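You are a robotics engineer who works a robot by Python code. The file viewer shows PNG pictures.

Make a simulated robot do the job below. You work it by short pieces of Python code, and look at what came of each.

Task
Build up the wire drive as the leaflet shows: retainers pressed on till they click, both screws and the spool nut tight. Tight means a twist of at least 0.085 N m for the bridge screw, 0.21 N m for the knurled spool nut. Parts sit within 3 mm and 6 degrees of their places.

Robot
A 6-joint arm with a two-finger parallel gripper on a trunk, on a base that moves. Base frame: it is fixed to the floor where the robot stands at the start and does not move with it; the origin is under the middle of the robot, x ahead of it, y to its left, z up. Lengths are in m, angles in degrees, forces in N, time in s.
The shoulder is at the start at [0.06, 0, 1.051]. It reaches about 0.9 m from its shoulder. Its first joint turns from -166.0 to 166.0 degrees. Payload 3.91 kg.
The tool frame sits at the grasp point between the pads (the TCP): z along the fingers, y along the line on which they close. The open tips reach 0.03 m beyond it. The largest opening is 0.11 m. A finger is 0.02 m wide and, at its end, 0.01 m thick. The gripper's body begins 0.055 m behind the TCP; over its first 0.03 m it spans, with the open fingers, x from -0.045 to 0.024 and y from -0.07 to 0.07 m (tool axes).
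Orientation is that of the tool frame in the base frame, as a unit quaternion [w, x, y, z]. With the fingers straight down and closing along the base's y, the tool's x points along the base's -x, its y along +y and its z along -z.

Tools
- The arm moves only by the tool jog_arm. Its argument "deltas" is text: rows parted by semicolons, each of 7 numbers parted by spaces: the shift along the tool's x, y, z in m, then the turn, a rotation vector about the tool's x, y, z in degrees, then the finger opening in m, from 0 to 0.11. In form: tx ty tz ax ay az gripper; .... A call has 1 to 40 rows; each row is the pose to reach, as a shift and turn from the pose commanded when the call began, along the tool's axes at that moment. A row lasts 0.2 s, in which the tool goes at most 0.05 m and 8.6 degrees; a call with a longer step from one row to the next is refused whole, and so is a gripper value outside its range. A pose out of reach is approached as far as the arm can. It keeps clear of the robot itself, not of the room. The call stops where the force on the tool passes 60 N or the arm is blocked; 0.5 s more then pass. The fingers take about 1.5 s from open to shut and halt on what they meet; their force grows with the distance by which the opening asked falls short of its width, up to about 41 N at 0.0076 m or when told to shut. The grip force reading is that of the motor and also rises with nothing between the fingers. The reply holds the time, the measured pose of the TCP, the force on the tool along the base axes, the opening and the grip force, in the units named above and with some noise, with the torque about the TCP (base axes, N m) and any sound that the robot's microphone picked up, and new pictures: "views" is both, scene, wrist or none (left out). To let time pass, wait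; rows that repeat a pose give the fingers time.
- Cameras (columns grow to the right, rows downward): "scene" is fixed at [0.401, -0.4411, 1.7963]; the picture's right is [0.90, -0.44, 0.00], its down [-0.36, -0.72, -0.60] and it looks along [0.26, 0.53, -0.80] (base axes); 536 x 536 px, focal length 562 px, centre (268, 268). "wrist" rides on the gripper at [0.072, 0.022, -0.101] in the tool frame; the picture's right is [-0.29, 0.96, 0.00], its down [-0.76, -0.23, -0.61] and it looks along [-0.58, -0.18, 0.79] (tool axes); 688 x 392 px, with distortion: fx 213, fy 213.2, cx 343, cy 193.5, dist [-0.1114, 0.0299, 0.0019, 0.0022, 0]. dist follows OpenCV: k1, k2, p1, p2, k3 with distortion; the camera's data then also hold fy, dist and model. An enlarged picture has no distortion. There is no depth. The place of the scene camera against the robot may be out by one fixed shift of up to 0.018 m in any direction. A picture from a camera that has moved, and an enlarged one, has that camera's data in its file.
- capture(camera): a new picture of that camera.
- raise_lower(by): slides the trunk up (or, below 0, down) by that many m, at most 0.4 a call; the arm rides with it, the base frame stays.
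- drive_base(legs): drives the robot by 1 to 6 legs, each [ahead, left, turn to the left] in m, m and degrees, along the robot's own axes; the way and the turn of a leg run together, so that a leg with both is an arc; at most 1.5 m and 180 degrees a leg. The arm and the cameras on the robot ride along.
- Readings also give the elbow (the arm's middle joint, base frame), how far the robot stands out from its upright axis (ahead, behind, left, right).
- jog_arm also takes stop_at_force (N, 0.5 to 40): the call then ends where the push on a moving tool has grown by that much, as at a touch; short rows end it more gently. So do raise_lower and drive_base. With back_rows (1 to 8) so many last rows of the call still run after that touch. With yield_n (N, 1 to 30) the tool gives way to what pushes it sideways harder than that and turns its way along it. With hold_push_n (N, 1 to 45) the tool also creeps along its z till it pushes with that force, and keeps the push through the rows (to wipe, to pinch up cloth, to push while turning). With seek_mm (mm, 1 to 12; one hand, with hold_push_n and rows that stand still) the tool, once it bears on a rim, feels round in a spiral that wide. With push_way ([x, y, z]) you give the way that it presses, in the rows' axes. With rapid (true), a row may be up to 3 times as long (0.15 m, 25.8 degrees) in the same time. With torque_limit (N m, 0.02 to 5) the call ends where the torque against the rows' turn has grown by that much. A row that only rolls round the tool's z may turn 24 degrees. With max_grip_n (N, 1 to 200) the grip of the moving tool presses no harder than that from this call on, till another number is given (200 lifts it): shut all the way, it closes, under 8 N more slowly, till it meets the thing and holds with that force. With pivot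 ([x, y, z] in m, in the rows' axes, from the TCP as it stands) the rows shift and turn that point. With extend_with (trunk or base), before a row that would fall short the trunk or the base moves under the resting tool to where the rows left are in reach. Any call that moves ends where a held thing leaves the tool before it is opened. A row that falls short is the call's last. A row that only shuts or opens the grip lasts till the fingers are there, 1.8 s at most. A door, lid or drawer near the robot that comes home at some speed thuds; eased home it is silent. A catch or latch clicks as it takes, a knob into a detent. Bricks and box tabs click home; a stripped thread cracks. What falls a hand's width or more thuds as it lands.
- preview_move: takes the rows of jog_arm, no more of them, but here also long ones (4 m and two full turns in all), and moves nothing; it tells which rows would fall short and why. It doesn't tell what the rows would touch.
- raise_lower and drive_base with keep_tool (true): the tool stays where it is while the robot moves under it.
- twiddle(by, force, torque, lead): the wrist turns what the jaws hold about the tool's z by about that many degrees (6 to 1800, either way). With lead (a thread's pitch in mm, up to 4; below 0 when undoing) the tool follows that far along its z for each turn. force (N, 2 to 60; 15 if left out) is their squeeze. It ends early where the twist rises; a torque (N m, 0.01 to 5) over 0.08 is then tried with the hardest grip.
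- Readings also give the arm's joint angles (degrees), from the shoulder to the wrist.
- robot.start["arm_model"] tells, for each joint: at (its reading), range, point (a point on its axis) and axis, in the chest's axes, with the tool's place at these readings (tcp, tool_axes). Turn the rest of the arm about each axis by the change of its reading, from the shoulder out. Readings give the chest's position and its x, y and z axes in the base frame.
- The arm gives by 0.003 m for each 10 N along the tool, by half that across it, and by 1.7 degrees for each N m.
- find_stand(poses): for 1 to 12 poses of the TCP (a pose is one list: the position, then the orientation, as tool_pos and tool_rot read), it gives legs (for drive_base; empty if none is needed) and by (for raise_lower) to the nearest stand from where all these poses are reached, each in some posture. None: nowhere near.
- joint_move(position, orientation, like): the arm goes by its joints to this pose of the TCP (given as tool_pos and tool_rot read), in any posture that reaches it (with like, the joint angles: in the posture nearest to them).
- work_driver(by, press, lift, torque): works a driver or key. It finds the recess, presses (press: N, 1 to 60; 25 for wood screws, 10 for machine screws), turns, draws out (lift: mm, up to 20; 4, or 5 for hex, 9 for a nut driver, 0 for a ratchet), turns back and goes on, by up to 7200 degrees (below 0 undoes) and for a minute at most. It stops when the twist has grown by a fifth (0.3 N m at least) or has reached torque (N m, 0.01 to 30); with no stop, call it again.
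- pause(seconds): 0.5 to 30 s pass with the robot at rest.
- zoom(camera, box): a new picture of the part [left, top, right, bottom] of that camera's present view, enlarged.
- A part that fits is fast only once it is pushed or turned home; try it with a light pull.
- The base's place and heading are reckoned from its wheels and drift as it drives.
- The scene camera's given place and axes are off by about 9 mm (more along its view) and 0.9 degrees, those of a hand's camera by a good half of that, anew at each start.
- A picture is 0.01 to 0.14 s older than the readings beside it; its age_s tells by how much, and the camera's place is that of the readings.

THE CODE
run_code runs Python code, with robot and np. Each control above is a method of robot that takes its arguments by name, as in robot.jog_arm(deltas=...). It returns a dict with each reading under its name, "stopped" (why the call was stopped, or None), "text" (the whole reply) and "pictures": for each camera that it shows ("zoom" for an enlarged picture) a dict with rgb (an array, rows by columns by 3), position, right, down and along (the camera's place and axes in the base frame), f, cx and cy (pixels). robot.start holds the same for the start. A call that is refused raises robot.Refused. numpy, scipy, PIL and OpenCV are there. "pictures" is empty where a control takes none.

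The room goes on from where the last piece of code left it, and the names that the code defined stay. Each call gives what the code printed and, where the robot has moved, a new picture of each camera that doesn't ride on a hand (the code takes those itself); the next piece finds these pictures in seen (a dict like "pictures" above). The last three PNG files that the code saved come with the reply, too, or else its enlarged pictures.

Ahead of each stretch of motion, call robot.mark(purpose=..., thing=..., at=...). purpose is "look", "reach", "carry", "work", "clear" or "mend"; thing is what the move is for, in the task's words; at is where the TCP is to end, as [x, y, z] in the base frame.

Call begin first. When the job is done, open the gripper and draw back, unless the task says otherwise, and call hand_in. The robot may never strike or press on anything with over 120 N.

Request:
begin()

```text
The code runs in /workdir/runs/start0.
clock: 0.0
tool_pos: [0.3958, -0.027, 1.1968]
tool_rot: [-0.001, 0.0, 1.0, 0.0]
contact_force: [-0.5, -0.1, 0.0]
wrist_torque: [-0.01, 0.01, 0.0]
grip_width: 0.1099
grasp_force: 0.1
joint angles: [4.8, 4.8, 0.0, 82.6, 0.0, 92.6, -4.7]
elbow: [0.0585, 0.0026, 1.4165]
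trunk travel left (down, up): [-0.491, 0.099]
robot x, y, heading: [0.002, -0.0006, -0.0]
stands out: [0.442, 0.296, 0.296, 0.296]
chest position: [0.0002, -0.0008, 1.0502]
chest axes: [[1.0, 0.0, -0.0002], [0.0, 1.0, -0.0004], [0.0002, 0.0004, 1.0]]
at 0 s; pictures: scene
```

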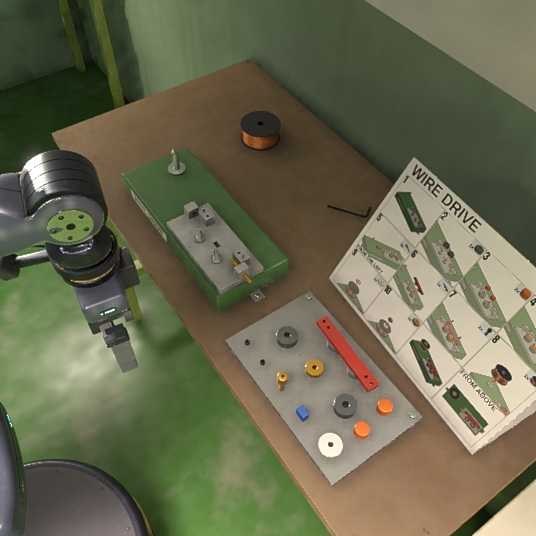

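```python
from PIL import Image
import json
print({k:v for k,v in robot.start.items() if k not in('pictures','text')})
def sv(p,name,scale=1):
    im=Image.fromarray(p['rgb'] if isinstance(p,dict) else p)
    if scale!=1: im=im.resize((int(im.width*scale),int(im.height*scale)),Image.LANCZOS)
    im.save(name)
r=robot.zoom(camera='scene',box=[325,150,536,460])
p=r['pictures']['zoom'];print(p['rgb'].shape,{k:v for k,v in p.items() if k!='rgb'})
sv(p,'a.png',2)
r=robot.zoom(camera='scene',box=[220,285,430,495]);sv(r['pictures']['zoom'],'b.png',2)
r=robot.zoom(camera='scene',box=[115,135,295,315]);sv(r['pictures']['zoom'],'c.png',2)
```

```text
{'stopped': None, 'clock': 0.0, 'tool_pos': [0.3958, -0.027, 1.1968], 'tool_rot': [-0.001, 0.0, 1.0, 0.0], 'contact_force': [-0.5, -0.1, 0.0], 'wrist_torque': [-0.01, 0.01, 0.0], 'grip_width': 0.1099, 'grasp_force': 0.1, 'joint angles': [4.8, 4.8, 0.0, 82.6, 0.0, 92.6, -4.7], 'elbow': [0.0585, 0.0026, 1.4165], 'trunk travel left (down, up)': [-0.491, 0.099], 'robot x, y, heading': [0.002, -0.0006, -0.0], 'stands out': [0.442, 0.296, 0.296, 0.296], 'chest position': [0.0002, -0.0008, 1.0502], 'chest axes': [[1.0, 0.0, -0.0002], [0.0, 1.0, -0.0004], [0.0002, 0.0004, 1.0]], 'arm_model': {'at': [4.75, 4.8, 0.0, 82.59, 0.0, 92.62, -4.75], 'range': [[-164.0, 164.0], [-84.0, 118.0], [0.0, 0.0], [2.0, 152.0], [-164.0, 164.0], [-115.0, 115.0], [-172.0, 172.0]], 'point': [[0.0598, -0.0004, -0.1655], [0.0597, -0.0004, 0.0002], [0.0688, -0.0012, 0.109], [0.0602, -0.0006, 0.3654], [0.1686, -0.0096, 0.3404], [0.396, -0.0285, 0.3509], [0.3961, -0.0285, 0.2809]], 'axis': [[0.0002, 0.0004, -1.0], [0.0829, 0.9966, 0.0004], [0.0, 0.0, 0.0], [0.0829, 0.9966, 0.0004], [0.9955, -0.0828, 0.0459], [0.0829, 0.9966, 0.0004], [0.0002, 0.0004, -1.0]], 'slides':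 [False, False, False, False, False, False, False], 'tcp': [0.3961, -0.0285, 0.1459], 'tool_axes': [[-1.0, 0.0001, -0.0002], [0.0001, 1.0, 0.0004], [0.0002, 0.0004, -1.0]]}}
(536, 536, 3) {'position': array([ 0.401 , -0.4411,  1.7963]), 'right': array([ 0.8966, -0.4428,  0.    ]), 'down': array([-0.3556, -0.7201, -0.5959]), 'along': array([ 0.2639,  0.5342, -0.8031]), 'f': 971.1, 'cx': 72.6, 'cy': 204.0, 'age_s': 0.112}
at 0 s; pictures: a.png, b.png, c.png
```

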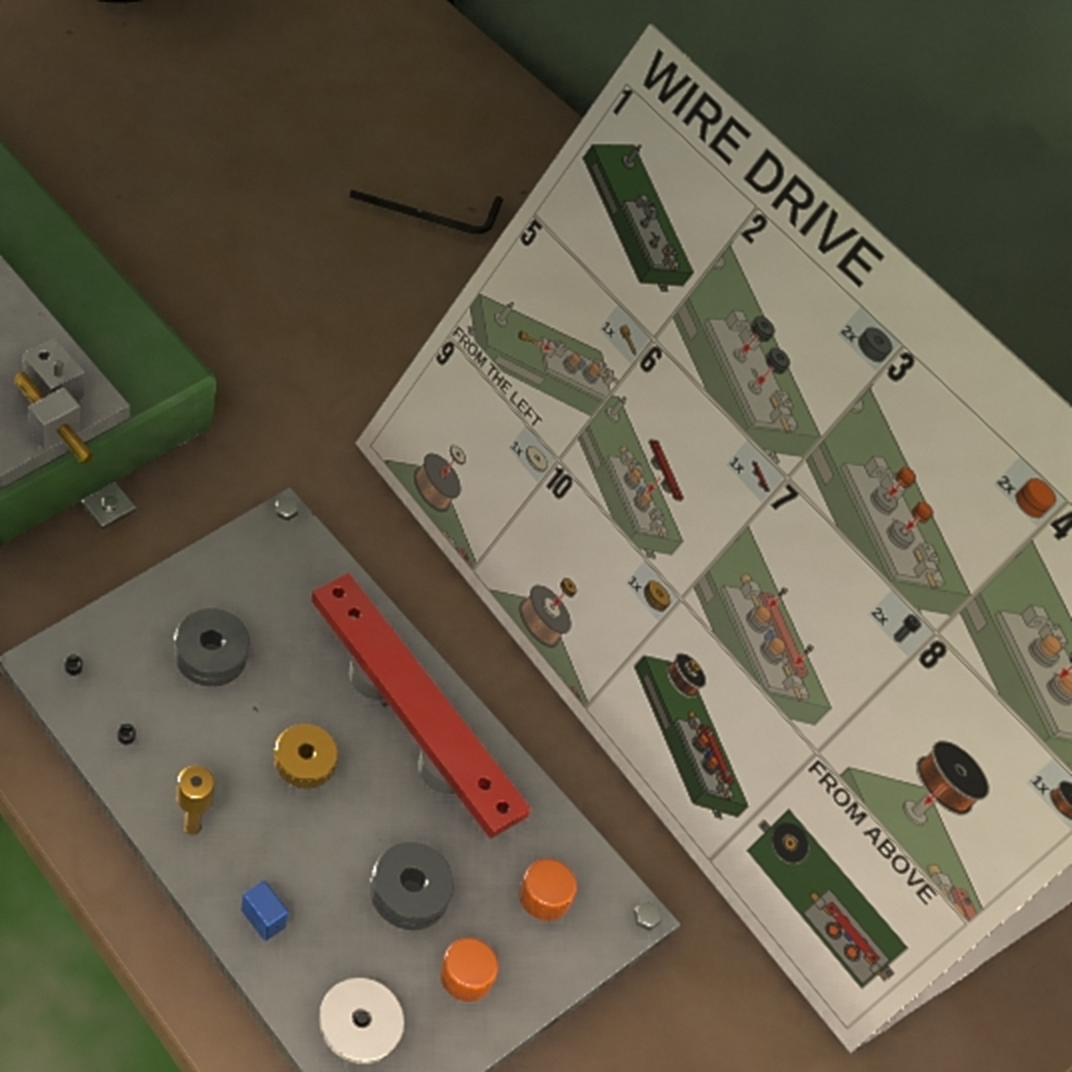

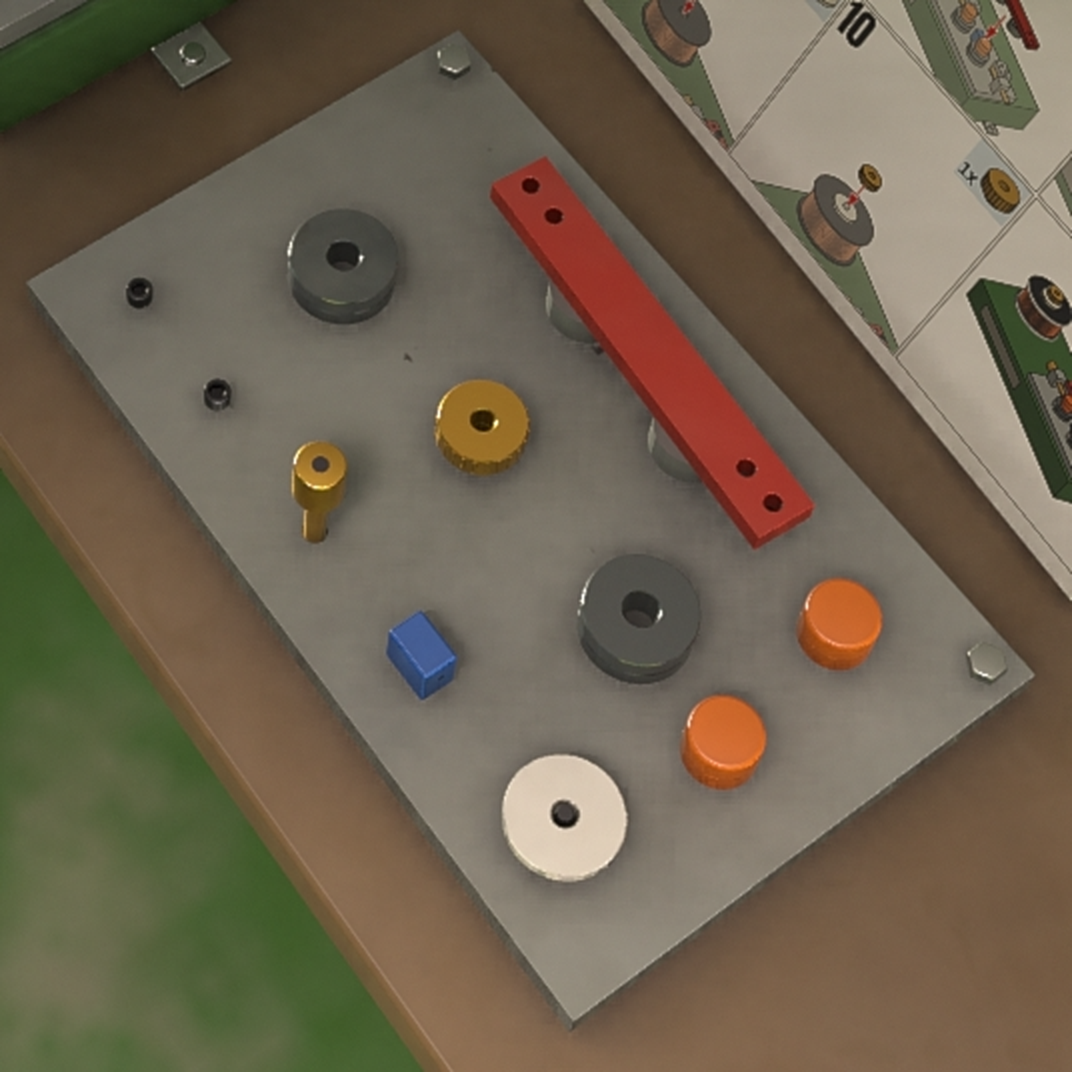

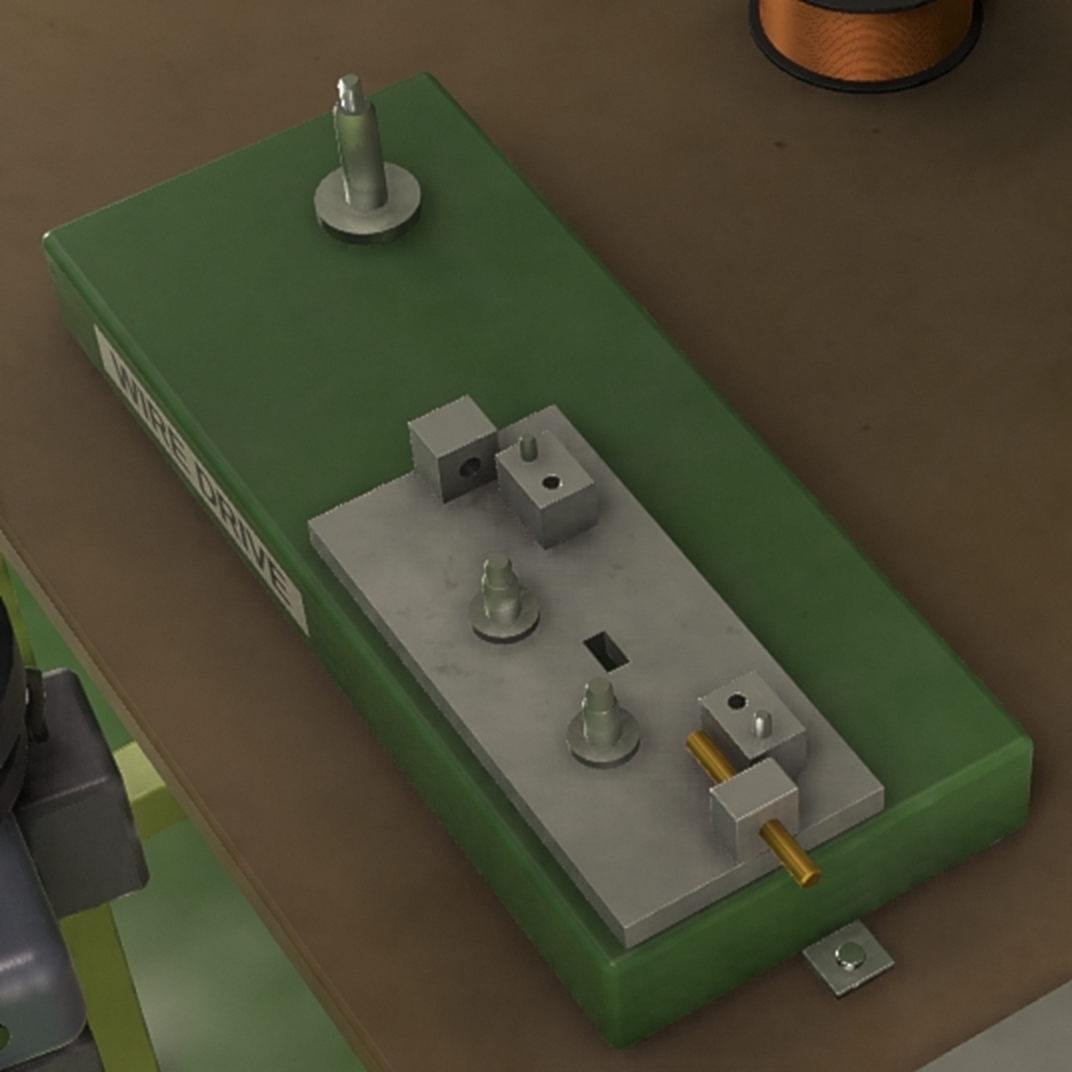

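```python
import cv2
SC=robot.start['pictures']['scene']
print({k:v for k,v in SC.items() if k!='rgb'})
r=robot.zoom(camera='scene',box=[400,200,490,290]);p=r['pictures']['zoom'];print({k:v for k,v in p.items() if k!='rgb'})
def mosaic(x0,y0,x1,y1,S=6,cam='scene',n=1):
    W=int((x1-x0)*S);H=int((y1-y0)*S)
    acc=np.zeros((H,W,3));wt=np.zeros((H,W,1))
    xs=np.linspace(x0,max(x0,x1-90),int(np.ceil(max(0,x1-x0-90)/80))+1)
    ys=np.linspace(y0,max(y0,y1-90),int(np.ceil(max(0,y1-y0-90)/80))+1)
    for x in xs:
        for y in ys:
          for k in range(n):
            x=int(min(x,446));y=int(min(y,446))
            p=robot.zoom(camera=cam,box=[x,y,x+90,y+90])['pictures']['zoom']
            s=p['f']/SC['f']
            # mosaic pixel index (U) -> scene continuous coordinate u=x0+(U+.5)/S -> zoom continuous = cx+s*(u-268) -> index -0.5
            M=np.array([[s/S,0,p['cx']+s*(x0+.5/S-SC['cx'])-.5],[0,s/S,p['cy']+s*(y0+.5/S-SC['cy'])-.5]])
            im=cv2.warpAffine(p['rgb'],M,(W,H),flags=cv2.INTER_CUBIC|cv2.WARP_INVERSE_MAP)
            m=np.zeros((536,536),np.uint8);m[3:-3,3:-3]=1
            m=cv2.warpAffine(m,M,(W,H),flags=cv2.INTER_NEAREST|cv2.WARP_INVERSE_MAP)[...,None]
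            acc+=im*m;wt+=m
    return (acc/np.maximum(wt,1)).astype(np.uint8)
M0=mosaic(0,0,536,536)
Image.fromarray(M0).save('/tmp/M0.png')
# leaflet corners (scene px): TL (414,157), BL(328,278), BR(472,454), TR unknown
sv(M0[150*6:460*6,320*6:536*6],'a.png')
```

```text
{'position': array([ 0.401 , -0.4411,  1.7963]), 'right': array([ 0.8966, -0.4428,  0.    ]), 'down': array([-0.3556, -0.7201, -0.5959]), 'along': array([ 0.2639,  0.5342, -0.8031]), 'f': 561.7, 'cx': 268.0, 'cy': 268.0, 'age_s': 0.112}
{'position': array([ 0.401 , -0.4411,  1.7963]), 'right': array([ 0.8966, -0.4428,  0.    ]), 'down': array([-0.3556, -0.7201, -0.5959]), 'along': array([ 0.2639,  0.5342, -0.8031]), 'f': 3345.0, 'cx': -786.1, 'cy': 405.0, 'age_s': 0.112}
at 0 s; pictures: a.png
```

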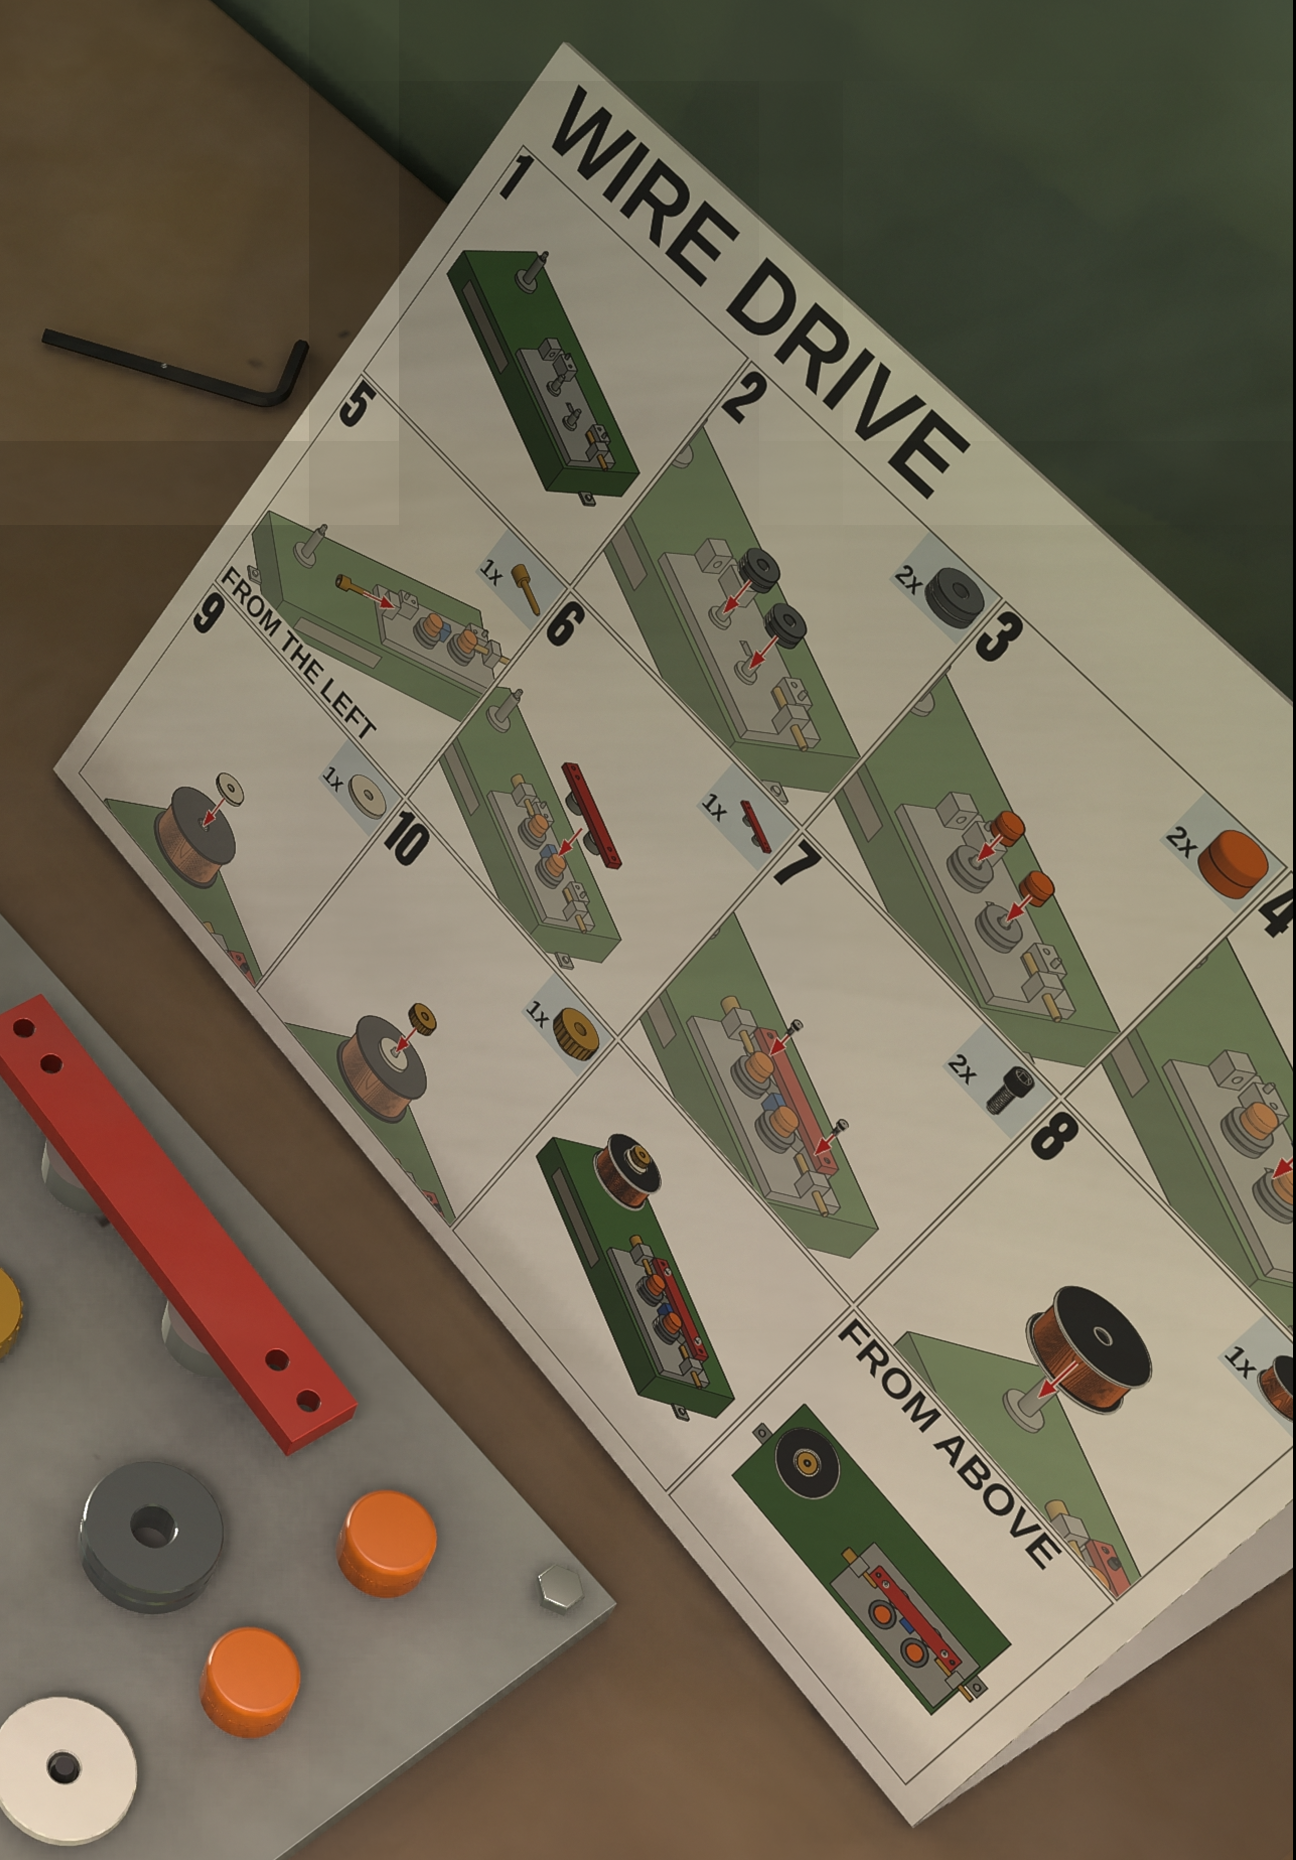

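```python
off=np.array([320*6,150*6])
src=np.array([[523,146],[79,773],[906,1783],[1288,871]],np.float32)+off
cw,ch=700,700
src=np.array([[523,146],[79,773],[906,1783],[1288,871]],np.float32)+off.astype(np.float32)
dst=np.array([[0,0],[0,3*ch],[4*cw,3*ch],[3*cw,0]],np.float32)
Hh=cv2.getPerspectiveTransform(src,dst)
L=cv2.warpPerspective(M0,Hh,(4*cw,3*ch),flags=cv2.INTER_CUBIC)
L=np.clip(L*1.4,0,255).astype(np.uint8)
sv(L[:1400,:1400],'a.png');sv(L[:1400,1400:],'b.png');sv(L[1400:],'c.png',0.7)
```

```text
at 0 s; pictures: a.png, b.png, c.png
```

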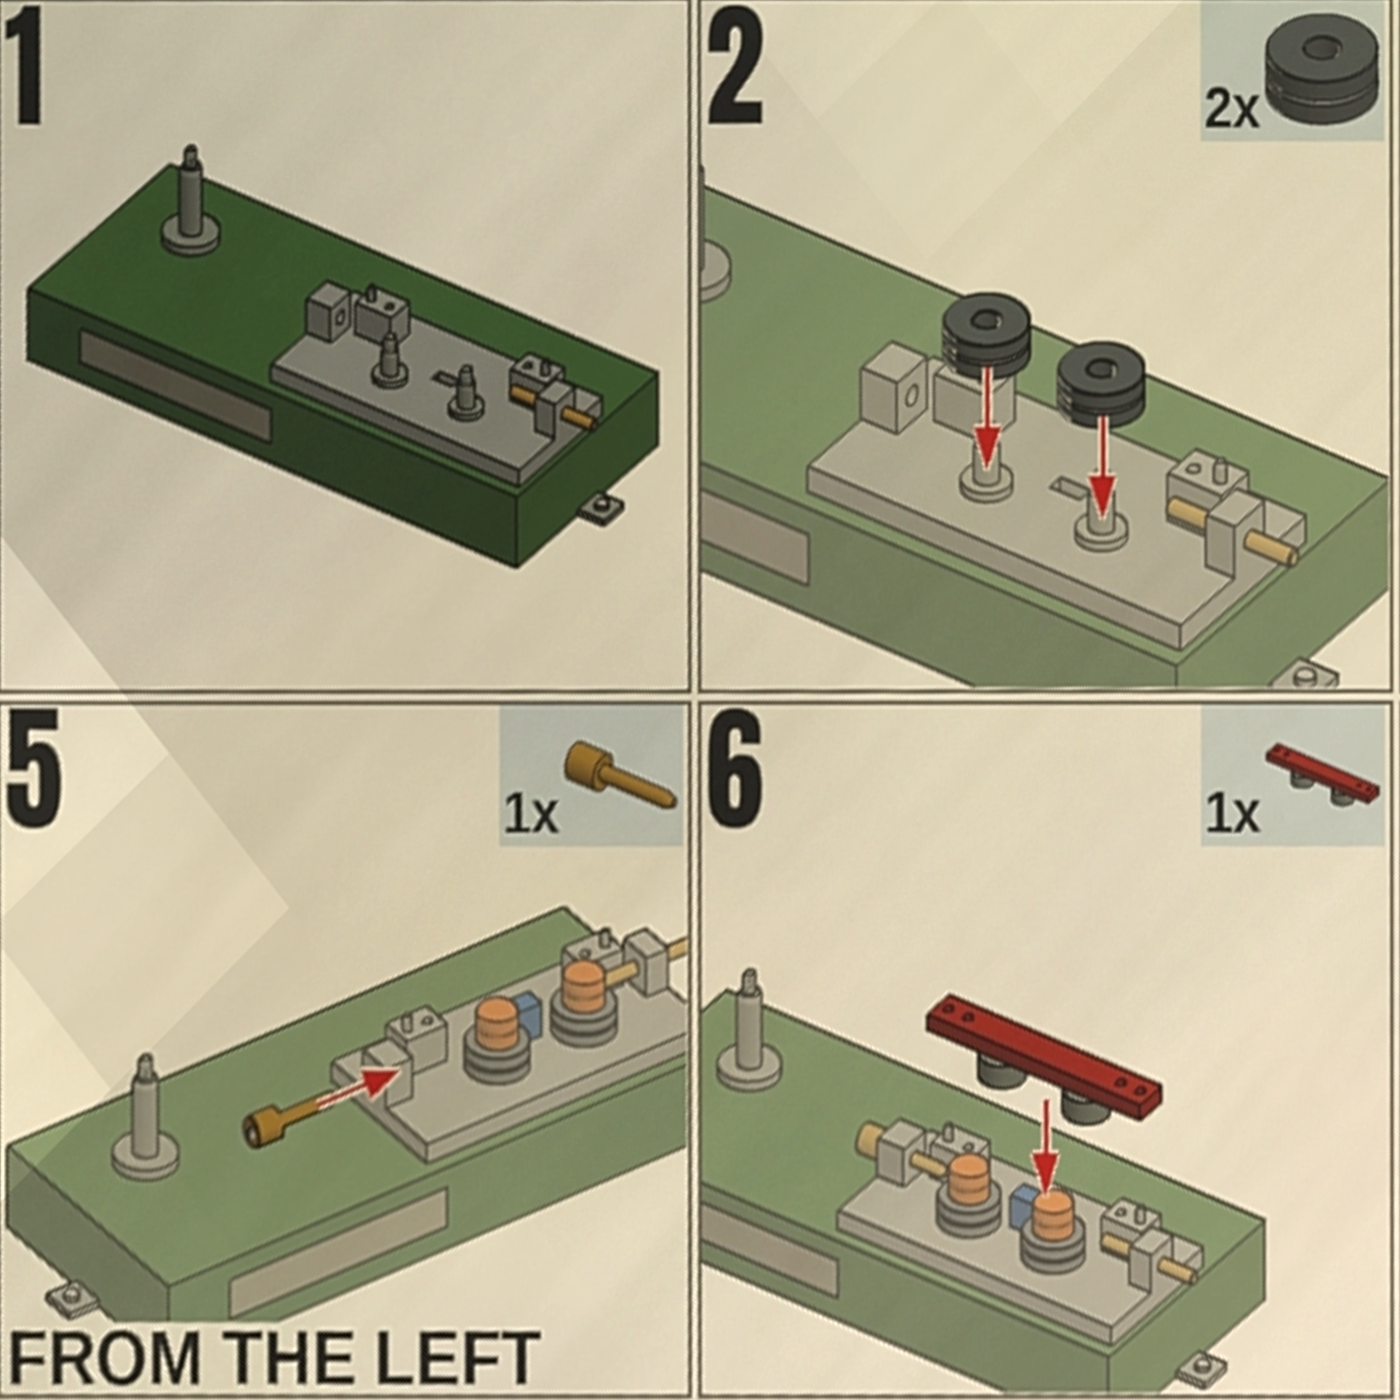

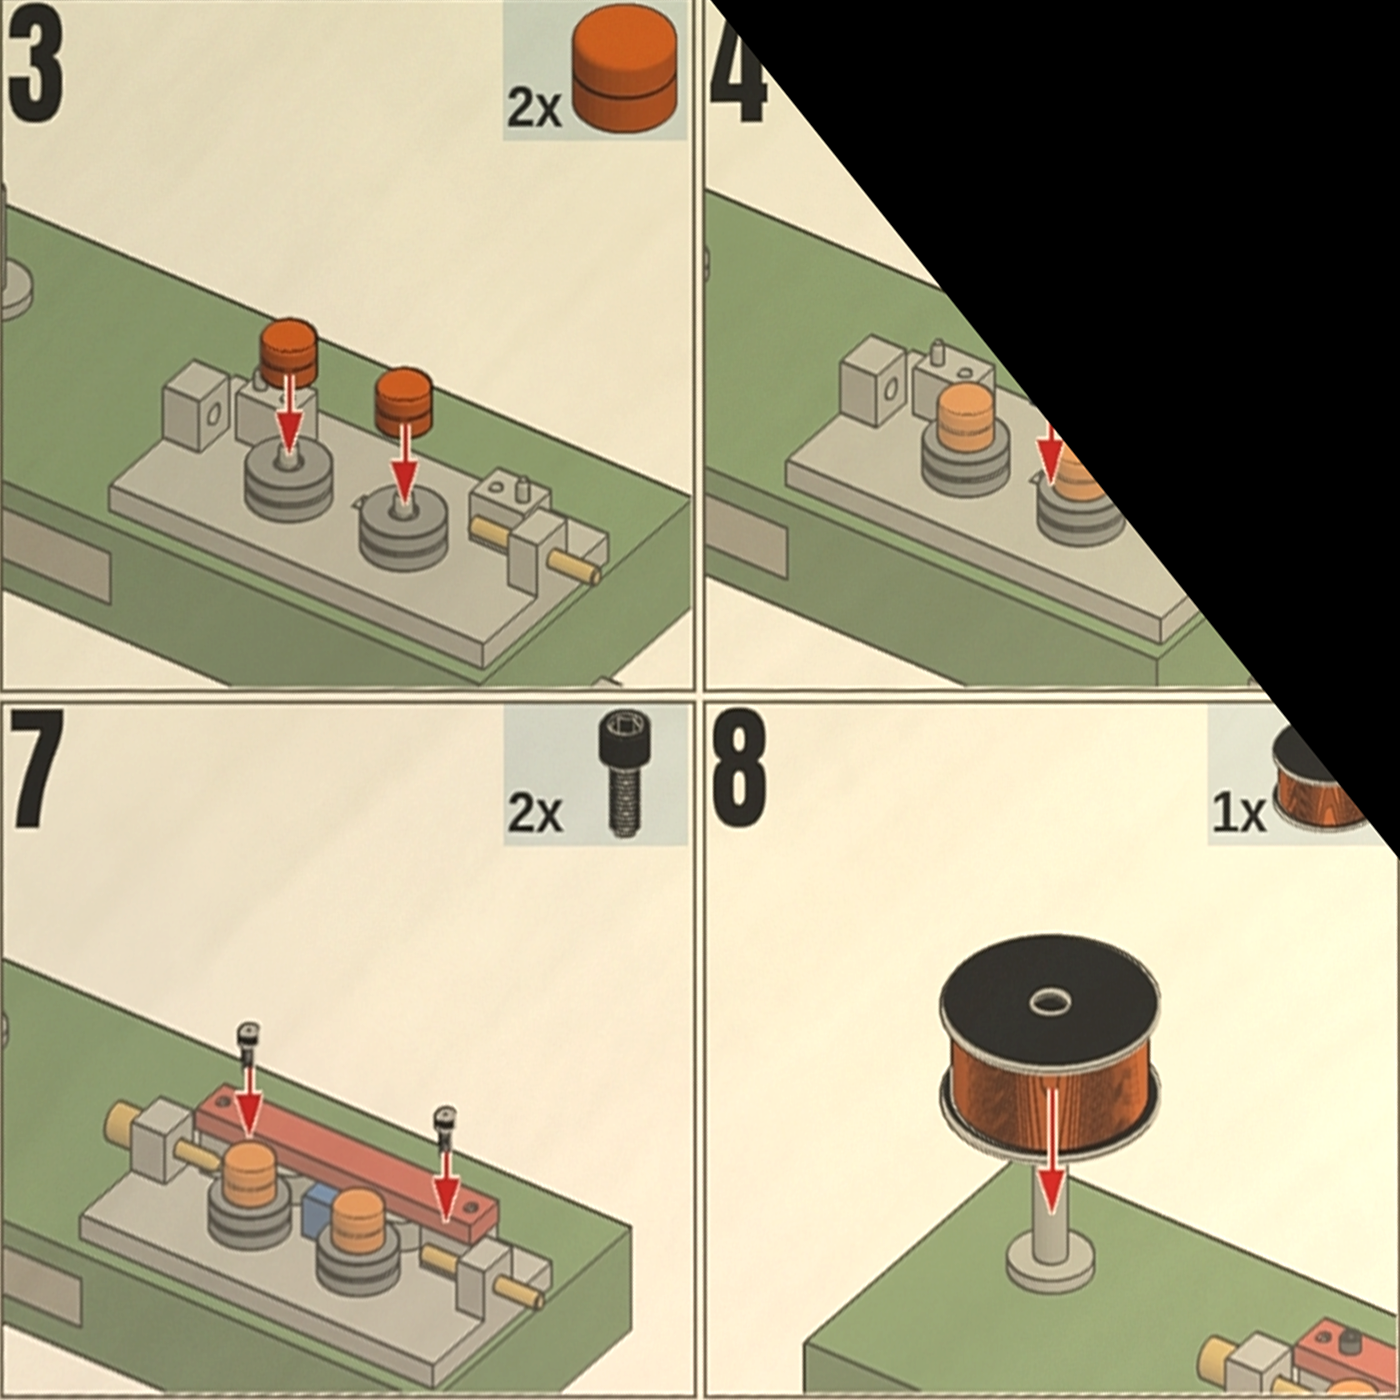

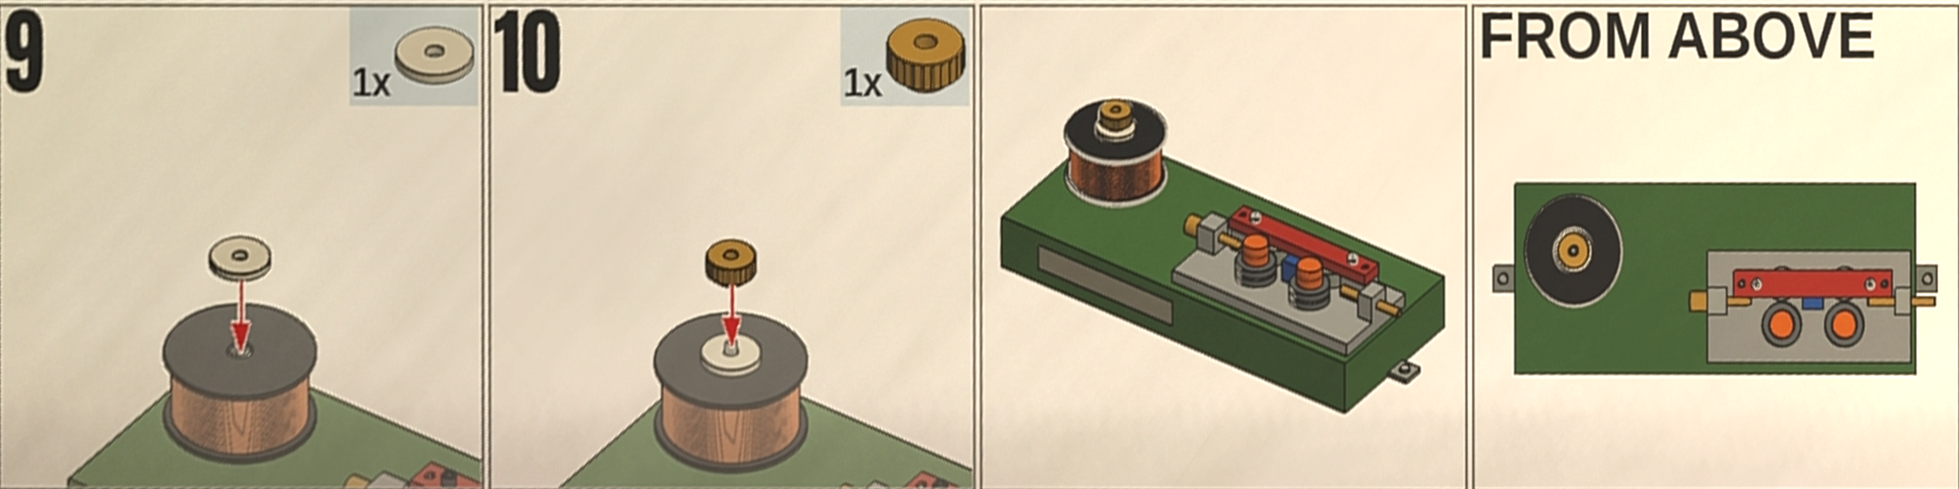

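```python
sv(M0[285*6:495*6,220*6:430*6],'a.png')
sv(M0[190*6:310*6,160*6:280*6],'b.png',1.7)
r=robot.capture(camera='wrist');p=r['pictures']['wrist'];print({k:v for k,v in p.items() if k!='rgb'});sv(p,'c.png',2)
```

```text
{'position': array([ 0.3244, -0.0073,  1.2981]), 'right': array([ 2.903e-01,  9.569e-01, -1.000e-04]), 'down': array([ 0.7603, -0.2305,  0.6073]), 'along': array([ 0.5812, -0.1763, -0.7945]), 'f': 213.0, 'cx': 343.0, 'cy': 193.5, 'fy': 213.2, 'dist': array([-0.1114,  0.0299,  0.0019,  0.0022,  0.    ]), 'model': 'radial', 'age_s': 0.032}
at 0 s; pictures: a.png, b.png, c.png
```

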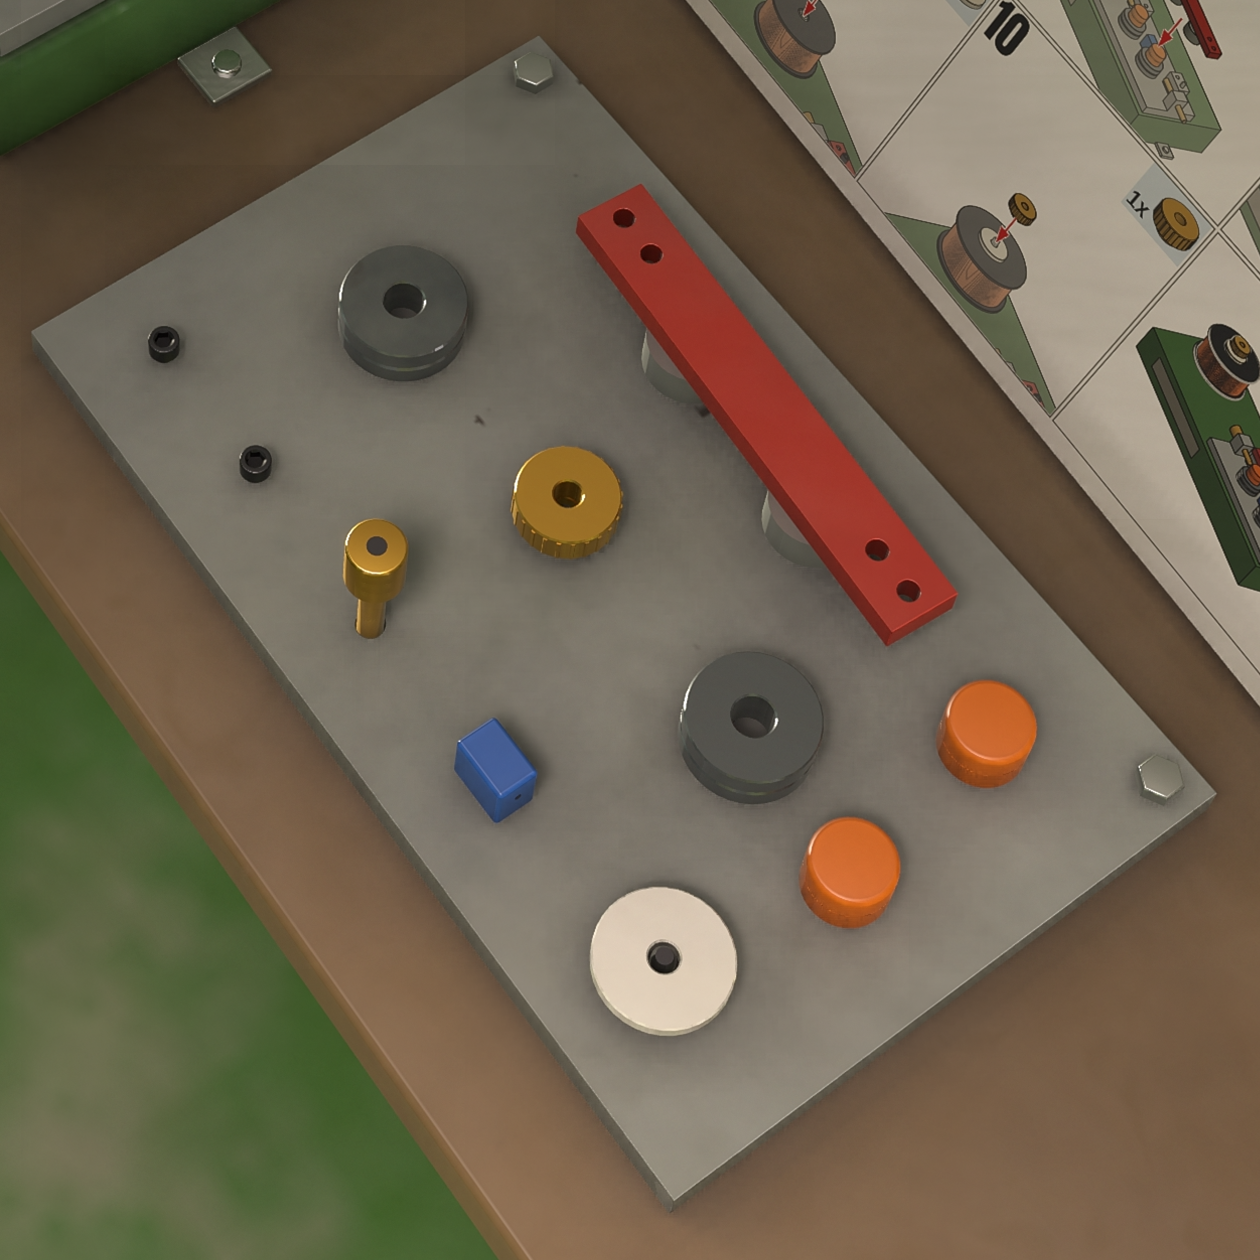

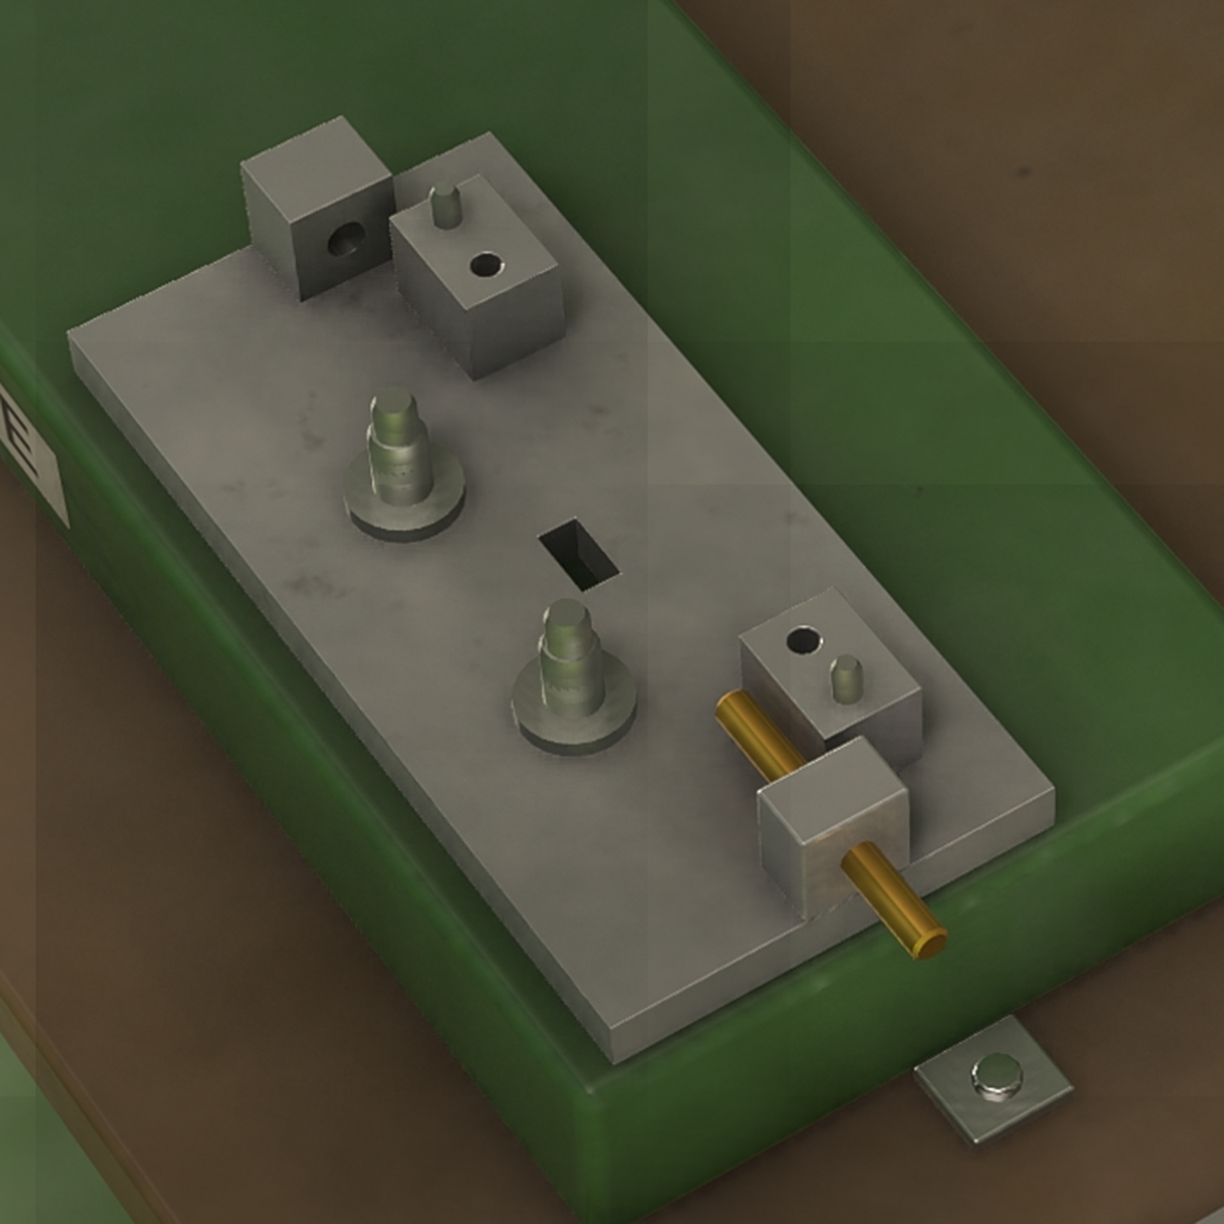

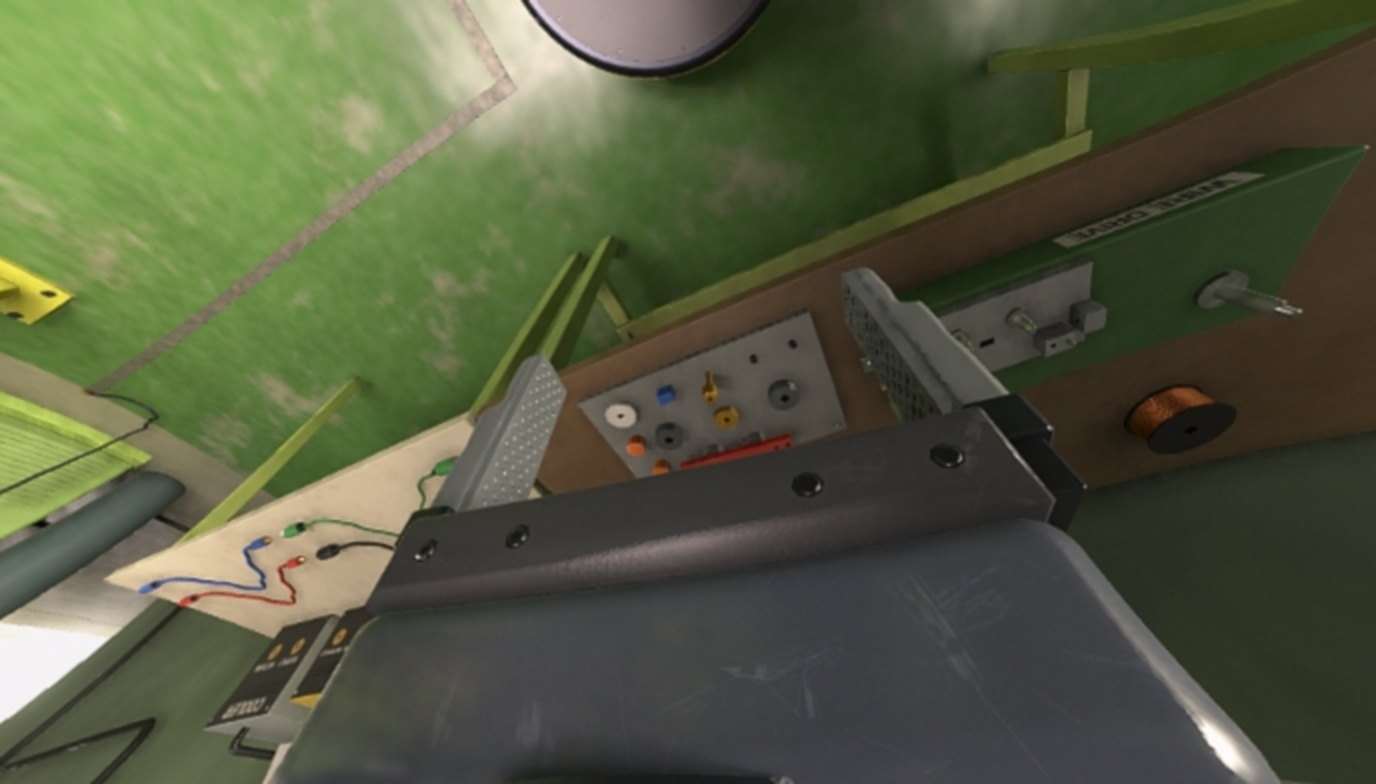

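```python
def info(p): return {k:(np.round(v,4).tolist() if isinstance(v,np.ndarray) else v) for k,v in p.items() if k!='rgb'}
r=robot.zoom(camera='wrist',box=[285,125,430,270]);w1=r['pictures']['zoom'];print(w1['rgb'].shape,info(w1));sv(w1,'a.png',2)
print({k:v for k,v in r.items() if k!='pictures'})
r=robot.zoom(camera='wrist',box=[460,110,570,220]);w2=r['pictures']['zoom'];print(info(w2));sv(w2,'b.png',2)
r=robot.zoom(camera='wrist',box=[550,120,665,235]);w3=r['pictures']['zoom'];print(info(w3));sv(w3,'c.png',2)
```

```text
(389, 688, 3) {'position': [0.3244, -0.0073, 1.2981], 'right': [0.2903, 0.9569, -0.0001], 'down': [0.7603, -0.2305, 0.6073], 'along': [0.5812, -0.1763, -0.7945], 'f': 554.6, 'cx': 304.8, 'cy': 183.8, 'age_s': 0.032}
{'stopped': None, 'text': '2.60 times; it has an f, cx and cy of its own', '2.60 times; it has an f, cx and cy of its own': ''}
{'position': [0.3244, -0.0073, 1.2981], 'right': [0.2903, 0.9569, -0.0001], 'down': [0.7603, -0.2305, 0.6073], 'along': [0.5812, -0.1763, -0.7945], 'f': 680.0, 'cx': -249.0, 'cy': 297.5, 'age_s': 0.032}
{'position': [0.3244, -0.0073, 1.2981], 'right': [0.2903, 0.9569, -0.0001], 'down': [0.7603, -0.2305, 0.6073], 'along': [0.5812, -0.1763, -0.7945], 'f': 649.9, 'cx': -508.6, 'cy': 251.1, 'age_s': 0.032}
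at 0 s; pictures: a.png, b.png, c.png
```

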